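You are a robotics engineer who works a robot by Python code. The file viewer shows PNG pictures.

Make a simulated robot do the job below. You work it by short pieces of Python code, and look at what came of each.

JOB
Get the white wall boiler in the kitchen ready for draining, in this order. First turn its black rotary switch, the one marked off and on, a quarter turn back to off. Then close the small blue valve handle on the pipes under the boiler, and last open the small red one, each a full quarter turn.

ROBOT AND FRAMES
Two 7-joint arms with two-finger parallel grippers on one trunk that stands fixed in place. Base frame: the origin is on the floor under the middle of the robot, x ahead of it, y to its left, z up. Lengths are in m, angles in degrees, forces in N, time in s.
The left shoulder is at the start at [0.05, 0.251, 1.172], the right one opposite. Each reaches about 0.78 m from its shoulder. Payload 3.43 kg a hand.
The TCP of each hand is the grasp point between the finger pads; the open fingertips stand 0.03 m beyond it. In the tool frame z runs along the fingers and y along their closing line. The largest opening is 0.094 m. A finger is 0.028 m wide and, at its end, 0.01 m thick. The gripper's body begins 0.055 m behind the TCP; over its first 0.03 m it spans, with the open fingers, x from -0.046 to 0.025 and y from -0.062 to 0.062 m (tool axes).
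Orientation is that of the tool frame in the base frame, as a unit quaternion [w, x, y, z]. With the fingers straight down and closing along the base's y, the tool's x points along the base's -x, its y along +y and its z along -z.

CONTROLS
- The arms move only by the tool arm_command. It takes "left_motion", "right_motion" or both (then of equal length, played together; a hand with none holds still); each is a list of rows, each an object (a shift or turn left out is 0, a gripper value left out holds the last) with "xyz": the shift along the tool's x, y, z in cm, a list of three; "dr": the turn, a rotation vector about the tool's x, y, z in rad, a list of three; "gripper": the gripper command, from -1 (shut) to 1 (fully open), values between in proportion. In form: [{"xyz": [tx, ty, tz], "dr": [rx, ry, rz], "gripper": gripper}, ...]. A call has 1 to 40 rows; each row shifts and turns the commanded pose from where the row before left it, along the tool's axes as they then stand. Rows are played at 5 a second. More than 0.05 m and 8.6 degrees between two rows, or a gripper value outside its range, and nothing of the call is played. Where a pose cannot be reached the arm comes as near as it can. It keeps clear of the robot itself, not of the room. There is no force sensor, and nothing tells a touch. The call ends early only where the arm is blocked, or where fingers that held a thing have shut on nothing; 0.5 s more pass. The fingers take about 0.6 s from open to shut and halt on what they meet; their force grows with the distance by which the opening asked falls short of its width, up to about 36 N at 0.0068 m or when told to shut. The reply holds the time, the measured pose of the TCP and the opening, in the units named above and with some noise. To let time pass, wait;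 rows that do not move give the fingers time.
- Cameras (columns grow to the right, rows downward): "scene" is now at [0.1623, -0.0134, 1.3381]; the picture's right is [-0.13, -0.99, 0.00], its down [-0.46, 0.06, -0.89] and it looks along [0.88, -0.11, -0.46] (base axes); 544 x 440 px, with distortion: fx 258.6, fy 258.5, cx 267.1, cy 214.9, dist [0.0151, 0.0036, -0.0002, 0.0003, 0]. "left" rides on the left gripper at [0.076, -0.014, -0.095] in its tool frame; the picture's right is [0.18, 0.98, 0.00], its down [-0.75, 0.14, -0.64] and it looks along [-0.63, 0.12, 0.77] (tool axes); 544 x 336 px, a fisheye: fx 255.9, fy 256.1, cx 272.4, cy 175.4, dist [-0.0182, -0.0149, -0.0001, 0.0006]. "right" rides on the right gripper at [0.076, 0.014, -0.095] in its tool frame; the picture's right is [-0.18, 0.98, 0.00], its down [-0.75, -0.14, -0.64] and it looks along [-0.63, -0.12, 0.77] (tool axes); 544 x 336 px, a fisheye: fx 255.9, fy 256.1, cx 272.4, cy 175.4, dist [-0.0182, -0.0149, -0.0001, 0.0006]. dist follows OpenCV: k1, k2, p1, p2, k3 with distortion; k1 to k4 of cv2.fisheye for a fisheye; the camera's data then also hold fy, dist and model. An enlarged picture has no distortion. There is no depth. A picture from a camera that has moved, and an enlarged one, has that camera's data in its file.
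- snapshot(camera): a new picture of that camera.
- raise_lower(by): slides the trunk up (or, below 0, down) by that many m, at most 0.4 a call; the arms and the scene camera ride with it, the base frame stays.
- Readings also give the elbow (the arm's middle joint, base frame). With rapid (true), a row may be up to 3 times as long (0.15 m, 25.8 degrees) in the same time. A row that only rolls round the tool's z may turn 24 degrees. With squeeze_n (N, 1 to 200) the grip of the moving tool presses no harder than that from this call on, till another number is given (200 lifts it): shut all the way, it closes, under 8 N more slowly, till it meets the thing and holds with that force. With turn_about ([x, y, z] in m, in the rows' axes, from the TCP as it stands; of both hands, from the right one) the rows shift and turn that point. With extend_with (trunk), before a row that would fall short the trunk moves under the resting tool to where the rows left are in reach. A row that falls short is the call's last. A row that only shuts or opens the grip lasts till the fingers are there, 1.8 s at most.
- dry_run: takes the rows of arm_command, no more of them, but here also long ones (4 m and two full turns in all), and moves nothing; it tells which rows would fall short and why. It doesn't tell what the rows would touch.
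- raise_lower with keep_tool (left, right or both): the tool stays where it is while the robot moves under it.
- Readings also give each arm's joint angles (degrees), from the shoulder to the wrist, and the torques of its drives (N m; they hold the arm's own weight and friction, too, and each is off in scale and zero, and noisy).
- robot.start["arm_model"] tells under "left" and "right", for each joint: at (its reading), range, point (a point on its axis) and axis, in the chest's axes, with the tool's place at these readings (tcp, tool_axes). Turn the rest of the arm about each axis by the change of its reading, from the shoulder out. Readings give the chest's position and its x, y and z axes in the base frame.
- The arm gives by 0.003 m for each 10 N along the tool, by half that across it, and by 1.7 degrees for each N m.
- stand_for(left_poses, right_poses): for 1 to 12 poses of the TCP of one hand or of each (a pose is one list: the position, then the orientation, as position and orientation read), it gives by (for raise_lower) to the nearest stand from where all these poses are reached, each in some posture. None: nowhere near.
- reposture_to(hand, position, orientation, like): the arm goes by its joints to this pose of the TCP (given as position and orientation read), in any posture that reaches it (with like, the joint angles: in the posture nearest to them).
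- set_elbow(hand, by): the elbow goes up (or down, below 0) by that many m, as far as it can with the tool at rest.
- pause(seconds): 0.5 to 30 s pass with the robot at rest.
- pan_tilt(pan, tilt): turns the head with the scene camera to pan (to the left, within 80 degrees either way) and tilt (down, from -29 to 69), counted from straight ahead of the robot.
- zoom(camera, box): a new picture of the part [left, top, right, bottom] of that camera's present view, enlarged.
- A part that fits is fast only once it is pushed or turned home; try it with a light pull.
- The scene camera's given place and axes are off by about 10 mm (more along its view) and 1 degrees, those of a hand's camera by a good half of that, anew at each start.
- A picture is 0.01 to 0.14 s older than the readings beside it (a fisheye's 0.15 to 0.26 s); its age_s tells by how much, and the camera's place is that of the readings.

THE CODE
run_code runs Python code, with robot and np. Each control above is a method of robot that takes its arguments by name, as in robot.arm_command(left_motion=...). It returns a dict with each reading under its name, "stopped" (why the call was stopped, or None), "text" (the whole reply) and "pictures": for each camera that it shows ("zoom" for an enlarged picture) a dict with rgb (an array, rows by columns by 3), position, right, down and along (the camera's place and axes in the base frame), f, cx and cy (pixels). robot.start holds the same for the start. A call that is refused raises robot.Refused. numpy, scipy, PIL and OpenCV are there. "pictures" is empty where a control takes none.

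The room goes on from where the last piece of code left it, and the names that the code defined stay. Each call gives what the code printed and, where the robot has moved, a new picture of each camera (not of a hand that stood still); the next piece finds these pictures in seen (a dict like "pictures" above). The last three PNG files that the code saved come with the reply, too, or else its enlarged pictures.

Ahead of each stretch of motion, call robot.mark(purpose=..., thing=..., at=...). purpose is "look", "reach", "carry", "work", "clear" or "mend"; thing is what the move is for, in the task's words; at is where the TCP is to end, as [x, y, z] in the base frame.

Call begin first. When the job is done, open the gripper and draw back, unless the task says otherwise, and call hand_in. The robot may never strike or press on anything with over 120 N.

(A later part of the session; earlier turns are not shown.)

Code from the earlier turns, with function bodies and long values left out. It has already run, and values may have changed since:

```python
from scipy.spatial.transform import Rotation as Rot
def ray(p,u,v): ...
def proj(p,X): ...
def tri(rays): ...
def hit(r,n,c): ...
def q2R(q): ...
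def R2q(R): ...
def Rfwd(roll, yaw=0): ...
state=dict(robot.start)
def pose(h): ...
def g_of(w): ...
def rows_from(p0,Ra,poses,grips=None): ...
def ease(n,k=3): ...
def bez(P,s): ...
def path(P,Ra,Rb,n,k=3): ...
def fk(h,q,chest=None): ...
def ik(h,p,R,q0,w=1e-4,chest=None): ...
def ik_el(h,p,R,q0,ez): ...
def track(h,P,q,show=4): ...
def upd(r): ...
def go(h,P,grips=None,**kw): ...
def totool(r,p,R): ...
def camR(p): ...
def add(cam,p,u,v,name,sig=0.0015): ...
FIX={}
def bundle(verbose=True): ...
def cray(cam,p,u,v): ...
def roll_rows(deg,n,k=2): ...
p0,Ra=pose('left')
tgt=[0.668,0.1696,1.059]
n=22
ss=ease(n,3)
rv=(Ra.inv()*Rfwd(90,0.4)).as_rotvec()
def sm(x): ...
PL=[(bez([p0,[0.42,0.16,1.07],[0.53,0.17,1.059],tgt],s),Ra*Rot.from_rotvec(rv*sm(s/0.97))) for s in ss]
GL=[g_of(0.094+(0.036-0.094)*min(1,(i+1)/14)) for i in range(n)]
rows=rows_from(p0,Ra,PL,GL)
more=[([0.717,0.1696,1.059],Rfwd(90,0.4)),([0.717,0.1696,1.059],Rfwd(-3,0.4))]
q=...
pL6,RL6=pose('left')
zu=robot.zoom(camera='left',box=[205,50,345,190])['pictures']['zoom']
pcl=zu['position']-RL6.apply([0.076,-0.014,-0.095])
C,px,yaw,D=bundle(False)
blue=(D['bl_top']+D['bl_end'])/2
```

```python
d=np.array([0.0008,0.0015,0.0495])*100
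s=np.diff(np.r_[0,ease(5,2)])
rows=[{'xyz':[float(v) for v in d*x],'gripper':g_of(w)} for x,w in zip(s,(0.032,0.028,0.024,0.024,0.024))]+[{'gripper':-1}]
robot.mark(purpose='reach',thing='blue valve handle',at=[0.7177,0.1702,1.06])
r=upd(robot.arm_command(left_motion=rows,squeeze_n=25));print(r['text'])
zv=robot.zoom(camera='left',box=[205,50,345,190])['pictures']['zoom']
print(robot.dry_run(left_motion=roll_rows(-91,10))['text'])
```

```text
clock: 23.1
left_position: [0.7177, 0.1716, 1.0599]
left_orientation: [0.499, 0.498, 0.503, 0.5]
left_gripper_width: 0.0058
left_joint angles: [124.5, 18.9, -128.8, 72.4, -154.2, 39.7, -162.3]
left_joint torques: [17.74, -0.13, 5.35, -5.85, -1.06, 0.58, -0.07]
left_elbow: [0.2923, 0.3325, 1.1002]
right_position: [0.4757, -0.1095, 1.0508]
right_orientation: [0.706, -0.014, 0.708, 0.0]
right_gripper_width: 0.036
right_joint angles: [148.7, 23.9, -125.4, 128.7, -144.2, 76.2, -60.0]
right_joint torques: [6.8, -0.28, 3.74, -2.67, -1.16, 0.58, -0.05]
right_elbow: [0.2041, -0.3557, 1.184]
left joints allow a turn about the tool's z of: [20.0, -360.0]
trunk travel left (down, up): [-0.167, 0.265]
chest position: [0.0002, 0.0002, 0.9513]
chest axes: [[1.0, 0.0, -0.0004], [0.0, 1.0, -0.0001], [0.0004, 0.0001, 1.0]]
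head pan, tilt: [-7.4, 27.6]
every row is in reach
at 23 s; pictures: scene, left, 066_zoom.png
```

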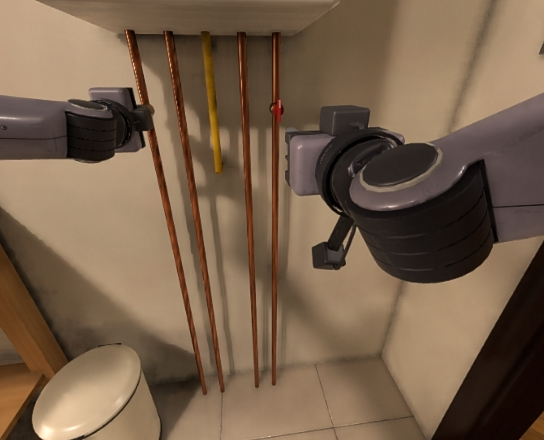

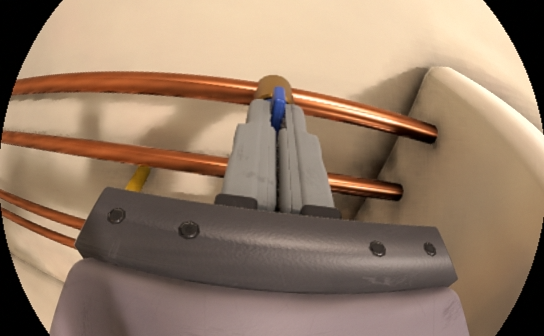

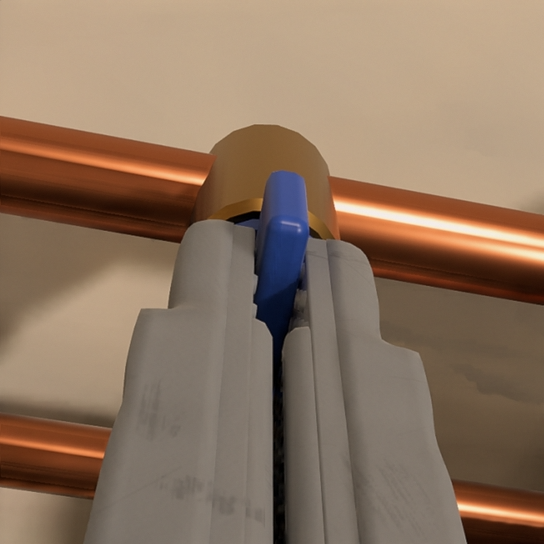

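```python
def roll_of(h):
    p,R=pose(h);return float(np.degrees((Rfwd(0,0.4).inv()*R).as_rotvec()[2]))
def brief(h,r): print(r['stopped'],state[h+'_position'],round(roll_of(h),1),state[h+'_gripper_width'],state[h+'_joint torques'],state[h+'_joint angles'])
robot.mark(purpose='work',thing='blue valve handle',at=[0.7177,0.1702,1.06])
a0=roll_of('left');print(a0)
r=upd(robot.arm_command(left_motion=[{'dr':[0,0,float(np.radians(-4))]},{'dr':[0,0,float(np.radians(-5))]}]));brief('left',r)
if r['stopped'] is None and state['left_gripper_width']<0.007 and a0-roll_of('left')>7 and abs(state['left_joint torques'][6])<0.6:
    r=upd(robot.arm_command(left_motion=roll_rows(-82,8)));brief('left',r)
zw=robot.zoom(camera='left',box=[205,50,345,190])['pictures']['zoom']
```

```text
89.77117867120828
None [0.7177, 0.1716, 1.0598] 81.2 0.0058 [18.0, 1.19, 6.3, -6.89, -1.37, 0.74, 0.04] [122.9, 20.1, -125.4, 72.4, -154.6, 40.5, -156.7]
None [0.7171, 0.1698, 1.06] -0.2 0.0058 [19.5, 3.29, 8.32, -3.97, -1.42, 0.31, 0.55] [105.5, 26.0, -94.3, 72.4, -160.8, 47.2, -99.1]
at 26 s; pictures: scene, left, 071_zoom.png
```

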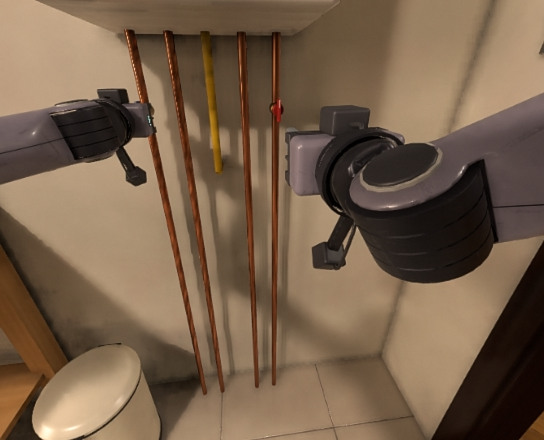

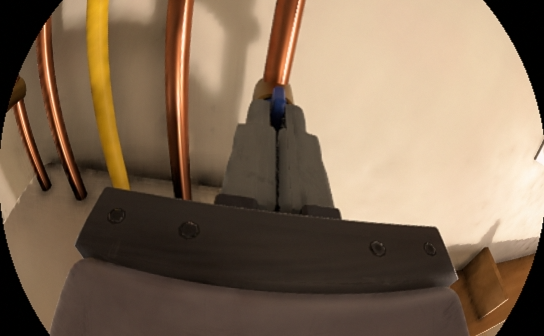

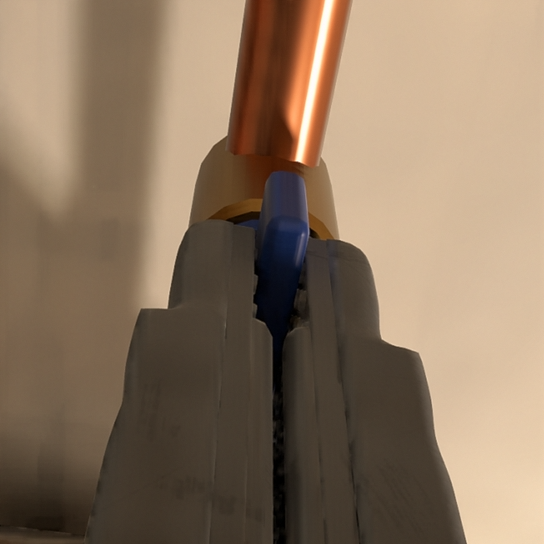

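```python
s=np.diff(np.r_[0,ease(6,2)])
rows=[{'gripper':g_of(0.036)}]+[{'xyz':[0,0,float(-12*x)],'gripper':g_of(w)} for x,w in zip(s,(0.04,0.05,0.07,0.094,0.094,0.094))]
print(robot.dry_run(left_motion=rows)['text'])
p0,Ra=pose('right')
red=(D['red_top']+D['red_end'])/2
tgt=[0.668,float(red[1])+0.0005,float(red[2])]
PR=path([p0,[0.58,tgt[1],tgt[2]],tgt],Ra,Rfwd(0,0.4),9,3)
more=[([0.718,tgt[1],tgt[2]],Rfwd(0,0.4)),([0.718,tgt[1],tgt[2]],Rfwd(93,0.4))]
t=robot.dry_run(right_motion=rows_from(p0,Ra,PR+more))['text'];print(t)
t2=robot.dry_run(left_motion=rows)['text']
if t.startswith('every') and t2.startswith('every'):
    robot.mark(purpose='clear',thing='blue valve handle',at=[0.597,0.169,1.06])
    r=upd(robot.arm_command(left_motion=rows));brief('left',r)
    robot.mark(purpose='reach',thing='red valve handle',at=tgt)
    r=go('right',PR)
    pR7,RR7=pose('right')
    zx=robot.zoom(camera='right',box=[205,50,345,190])['pictures']['zoom']
    L7=robot.snapshot(camera='left')['pictures']['left'];u,v=proj(L7,blue)[0]
    zy=robot.zoom(camera='left',box=[int(u-40),int(v-50),int(u+40),int(v+30)])['pictures']['zoom']
```

```text
every row is in reach
every row is in reach
None [0.6002, 0.1721, 1.0615] -1.1 0.0939 [11.58, -1.3, 5.8, -1.87, -0.95, -0.17, 0.02] [110.1, 39.5, -93.8, 106.0, -161.0, 67.3, -93.6]
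clock: 30.9
left_position: [0.6002, 0.1721, 1.0616]
left_orientation: [0.709, -0.011, 0.705, -0.003]
left_gripper_width: 0.0939
left_joint angles: [110.1, 39.5, -93.8, 106.0, -161.1, 67.3, -93.5]
left_joint torques: [11.74, -0.71, 5.91, -1.55, -0.88, -0.13, 0.01]
left_elbow: [0.277, 0.4239, 1.0331]
right_position: [0.6678, -0.1102, 1.0597]
right_orientation: [0.707, -0.002, 0.708, 0.001]
right_gripper_width: 0.036
right_joint angles: [130.3, 14.2, -129.7, 83.5, -150.6, 50.1, -67.9]
right_joint torques: [11.79, 0.3, 4.58, -2.74, -1.06, 0.53, 0.0]
right_elbow: [0.2804, -0.3088, 1.1303]
right joints allow a turn about the tool's z of: [270.0, -120.0]
trunk travel left (down, up): [-0.167, 0.265]
chest position: [-0.0007, 0.0004, 0.9515]
chest axes: [[1.0, 0.0, 0.0001], [0.0, 1.0, 0.0], [-0.0001, 0.0, 1.0]]
head pan, tilt: [-7.4, 27.6]
at 31 s; pictures: scene, right, left, 078_zoom.png, 080_zoom.png
```

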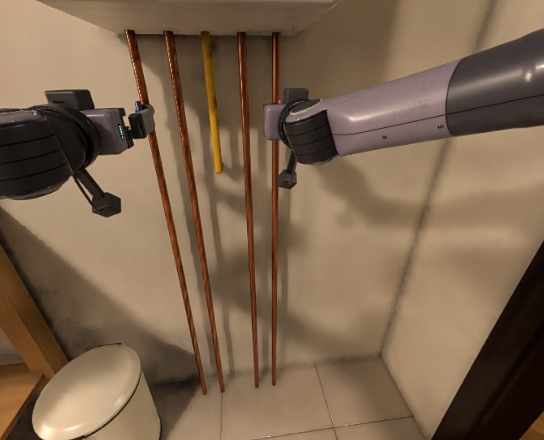

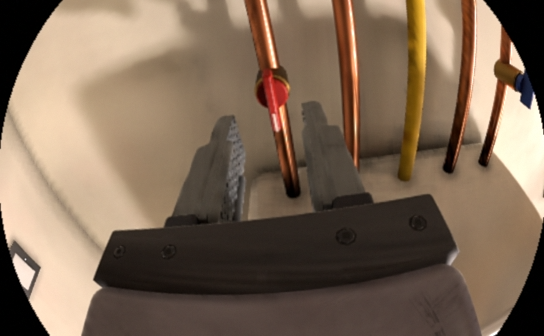

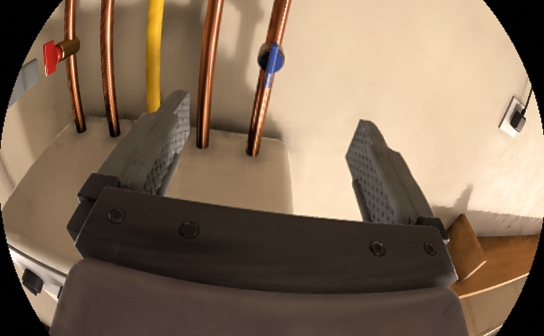

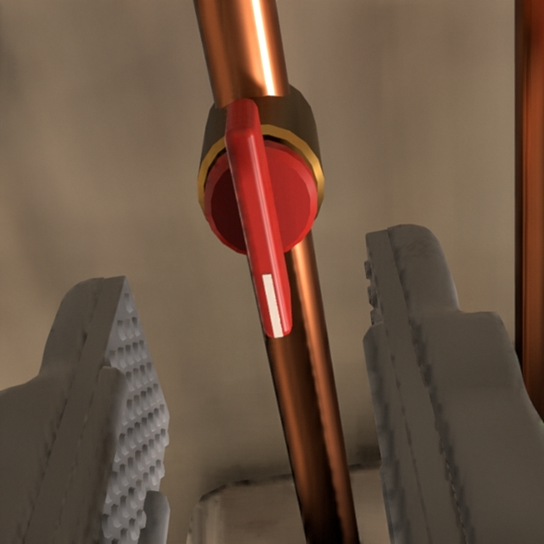

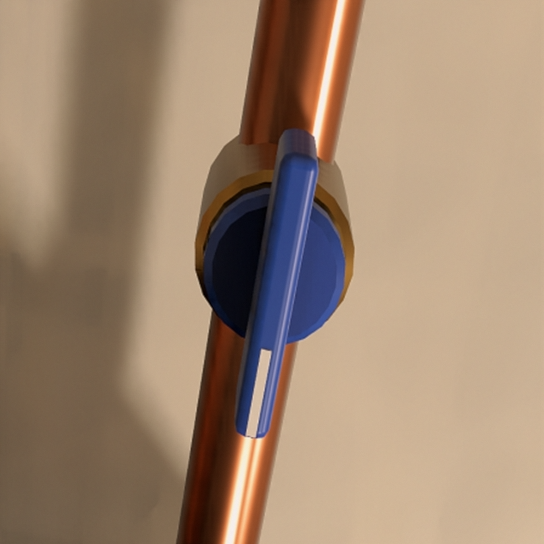

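```python
a=hit(cray('l',zy,252,436),[1,0,0],blue[0]);b=hit(cray('l',zy,299,157),[1,0,0],blue[0]);print('blue',a,b,np.degrees(np.arctan2(-(a-b)[1],(a-b)[2])))
pc7=zx['position']-RR7.apply([0.076,0.014,-0.095]);print(pc7,pR7)
add('r',zx,279,336,'red_top',.003);add('r',zx,267,275,'red_in',.003);add('r',zx,243,128,'red_end',.004)
C,px,yaw,D=bundle(False)
red=(D['red_top']+D['red_end'])/2;print(red,RR7.inv().apply(red-pc7),np.degrees(yaw))
e=[hit(cray('r',zx,*uv),[1,0,0],red[0]) for uv in [(279,336),(243,128)]];print(e);dR=RR7.inv().apply((e[0]+e[1])/2-pc7);print(dR)
for uv in [(125,277),(366,234)]: print(hit(totool(cray('r',zx,*uv),pc7,RR7),[0,0,1],0.03))
```

```text
blue [0.7337 0.1692 1.0816] [0.7337 0.1683 1.0386] -1.2046238227190158
[ 0.6688 -0.1081  1.0589] [ 0.6678 -0.1102  1.0597]
[ 0.7358 -0.1088  1.0592] [-0.0004 -0.0009  0.067 ] 0.2905586702102438
[array([ 0.7358, -0.1084,  1.0809]), array([ 0.7358, -0.1074,  1.0375])]
[-0.0004 -0.0001  0.067 ]
[ 0.0137 -0.0194  0.03  ]
[0.0138 0.0186 0.03  ]
at 31 s; pictures: none, as the robot has not moved
```

```python
d=np.array([-0.0004,0.0,0.0503])*100
s=np.diff(np.r_[0,ease(5,2)])
rows=[{'xyz':[float(v) for v in d*x],'gripper':g_of(w)} for x,w in zip(s,(0.032,0.028,0.024,0.024,0.024))]+[{'gripper':-1}]
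robot.mark(purpose='reach',thing='red valve handle',at=[0.718,-0.110,1.06])
r=upd(robot.arm_command(right_motion=rows,squeeze_n=25));brief('right',r)
zz=robot.zoom(camera='right',box=[205,50,345,190])['pictures']['zoom']
print(robot.dry_run(right_motion=roll_rows(91.5,10))['text'])
```

```text
None [0.7155, -0.1107, 1.0599] 0.0 0.0059 [12.46, 0.87, 3.22, -3.36, -0.67, 0.81, -0.06] [124.4, 9.8, -129.7, 68.1, -149.2, 42.1, -71.7]
every row is in reach
at 34 s; pictures: scene, right, 083_zoom.png
```

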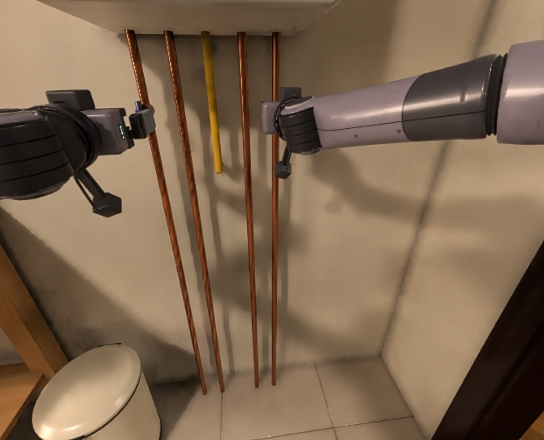

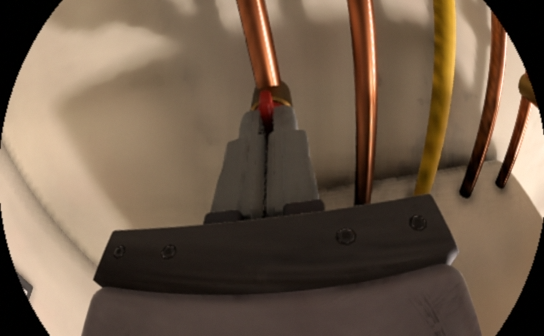

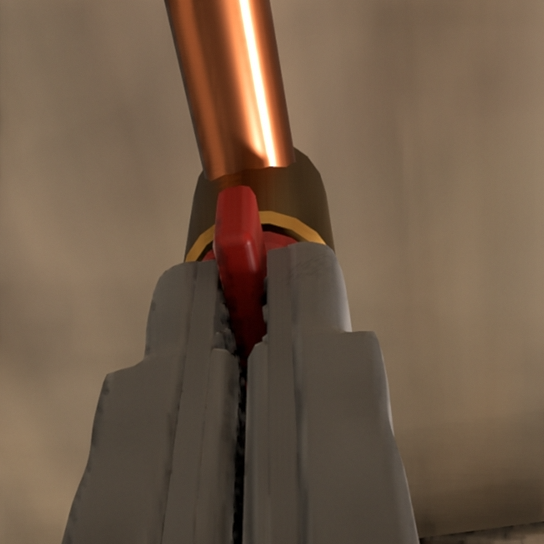

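```python
robot.mark(purpose='work',thing='red valve handle',at=[0.717,-0.110,1.06])
a0=roll_of('right')
r=upd(robot.arm_command(right_motion=[{'dr':[0,0,float(np.radians(4))]},{'dr':[0,0,float(np.radians(5))]}]));brief('right',r)
if r['stopped'] is None and state['right_gripper_width']<0.007 and roll_of('right')-a0>7 and abs(state['right_joint torques'][6])<0.6:
    r=upd(robot.arm_command(right_motion=roll_rows(82.3,8)));brief('right',r)
zw=robot.zoom(camera='right',box=[205,50,345,190])['pictures']['zoom']
```

```text
None [0.7155, -0.1107, 1.0599] 8.9 0.0059 [12.11, 1.38, 3.58, -3.3, -0.78, 0.68, 0.0] [122.7, 11.0, -126.3, 68.0, -150.3, 43.2, -65.5]
None [0.7155, -0.1106, 1.06] 90.5 0.006 [12.82, -0.03, 5.81, -1.66, -0.46, 0.0, 0.61] [106.7, 17.1, -96.8, 67.9, -161.0, 50.5, -5.3]
at 36 s; pictures: scene, right, 088_zoom.png
```

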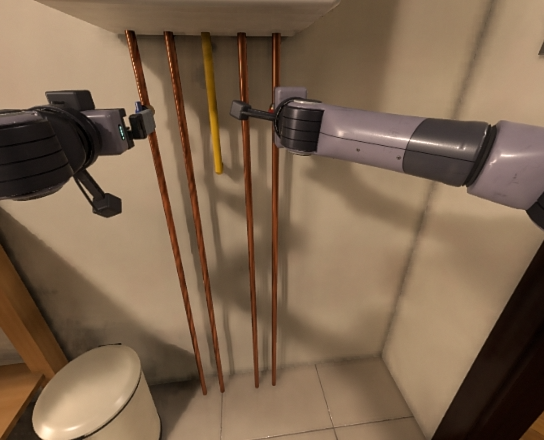

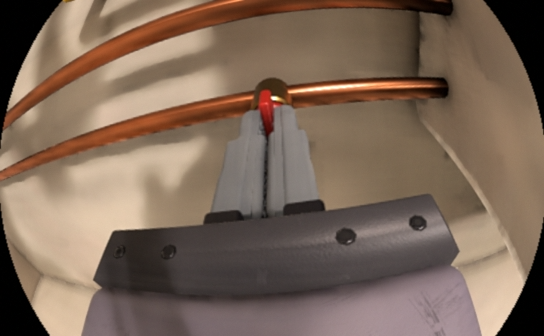

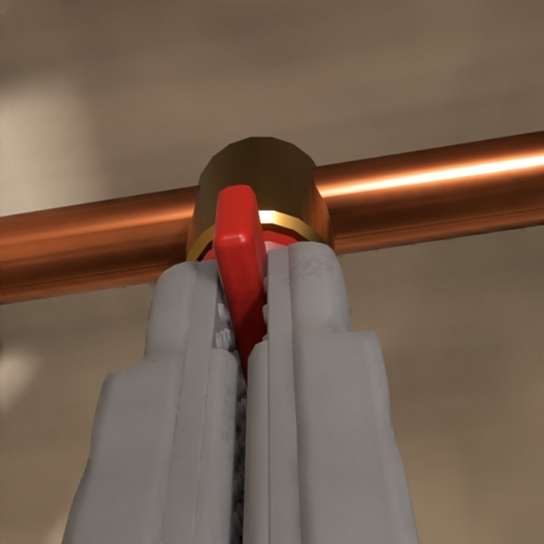

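```python
s=np.diff(np.r_[0,ease(6,2)])
rows=[{'gripper':g_of(0.036)}]+[{'xyz':[0,0,float(-12*x)],'gripper':g_of(w)} for x,w in zip(s,(0.04,0.05,0.07,0.094,0.094,0.094))]
t=robot.dry_run(right_motion=rows)['text'];print(t)
if t.startswith('every'):
    robot.mark(purpose='clear',thing='red valve handle',at=[0.597,-0.110,1.06])
    r=upd(robot.arm_command(right_motion=rows));brief('right',r)
    R8=robot.snapshot(camera='right')['pictures']['right'];u,v=proj(R8,red)[0]
    y1=robot.zoom(camera='right',box=[int(u-40),int(v-45),int(u+40),int(v+35)])['pictures']['zoom']
    y2=robot.zoom(camera='left',box=[231,20,311,100])['pictures']['zoom']
    y3=robot.zoom(camera='left',box=[0,240,90,330])['pictures']['zoom']
```

```text
every row is in reach
None [0.5965, -0.1122, 1.0609] 91.4 0.0942 [10.93, -0.78, 6.83, -1.41, -1.19, 0.08, -0.07] [112.7, 29.6, -96.8, 102.6, -160.0, 71.7, 1.1]
at 39 s; pictures: scene, right, 093_zoom.png, 094_zoom.png, 095_zoom.png
```

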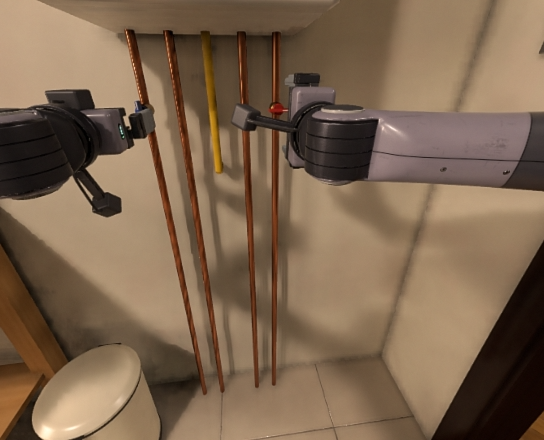

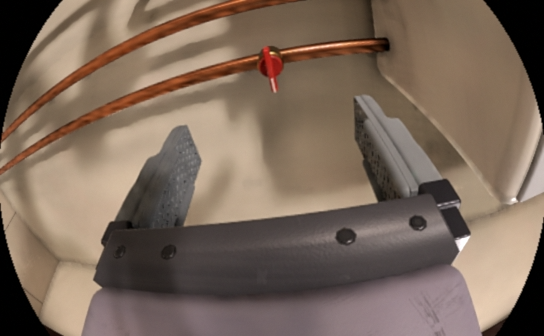

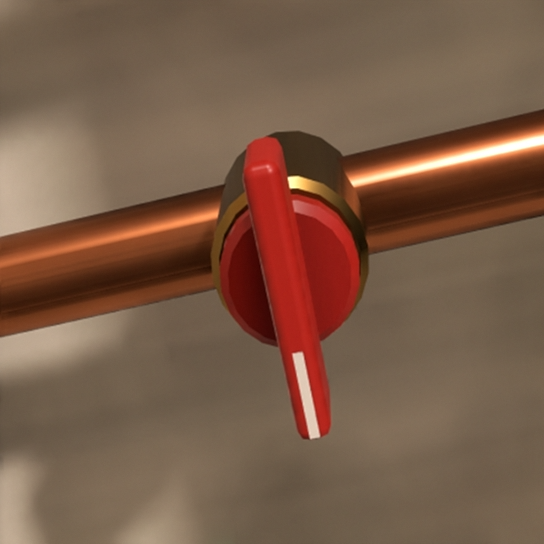

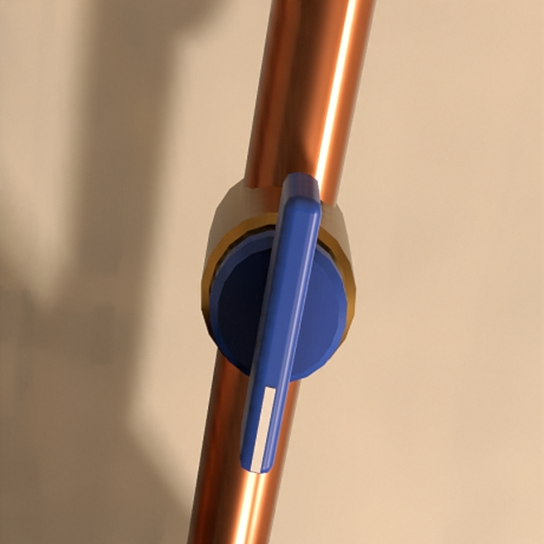

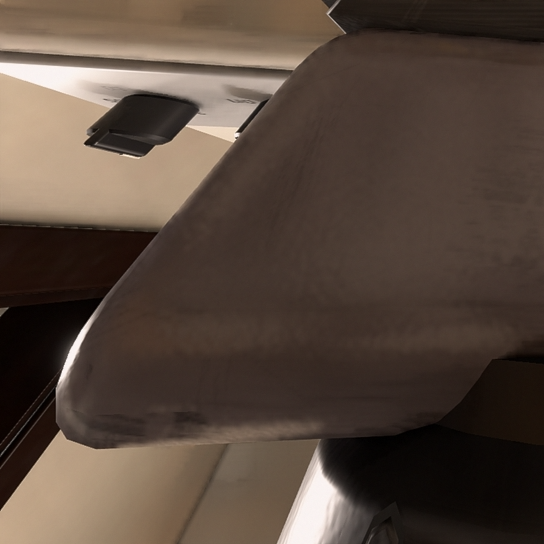

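```python
a=hit(cray('r',y1,315,437),[1,0,0],red[0]);b=hit(cray('r',y1,261,168),[1,0,0],red[0]);print('red',np.degrees(np.arctan2(-(a-b)[1],(a-b)[2])))
a=hit(cray('l',y2,256,472),[1,0,0],blue[0]);b=hit(cray('l',y2,303,201),[1,0,0],blue[0]);print('blue',np.degrees(np.arctan2(-(a-b)[1],(a-b)[2])))
d=D['sw_out']-D['sw_in'];print('switch',np.degrees(np.arctan2(-d[1],d[2])))
```

```text
red 90.4922590235951
blue -1.0243863437797953
switch 1.6434403428815203
at 39 s; pictures: none, as the robot has not moved
```

Request:
hand_in()

```text
Handed in.
```

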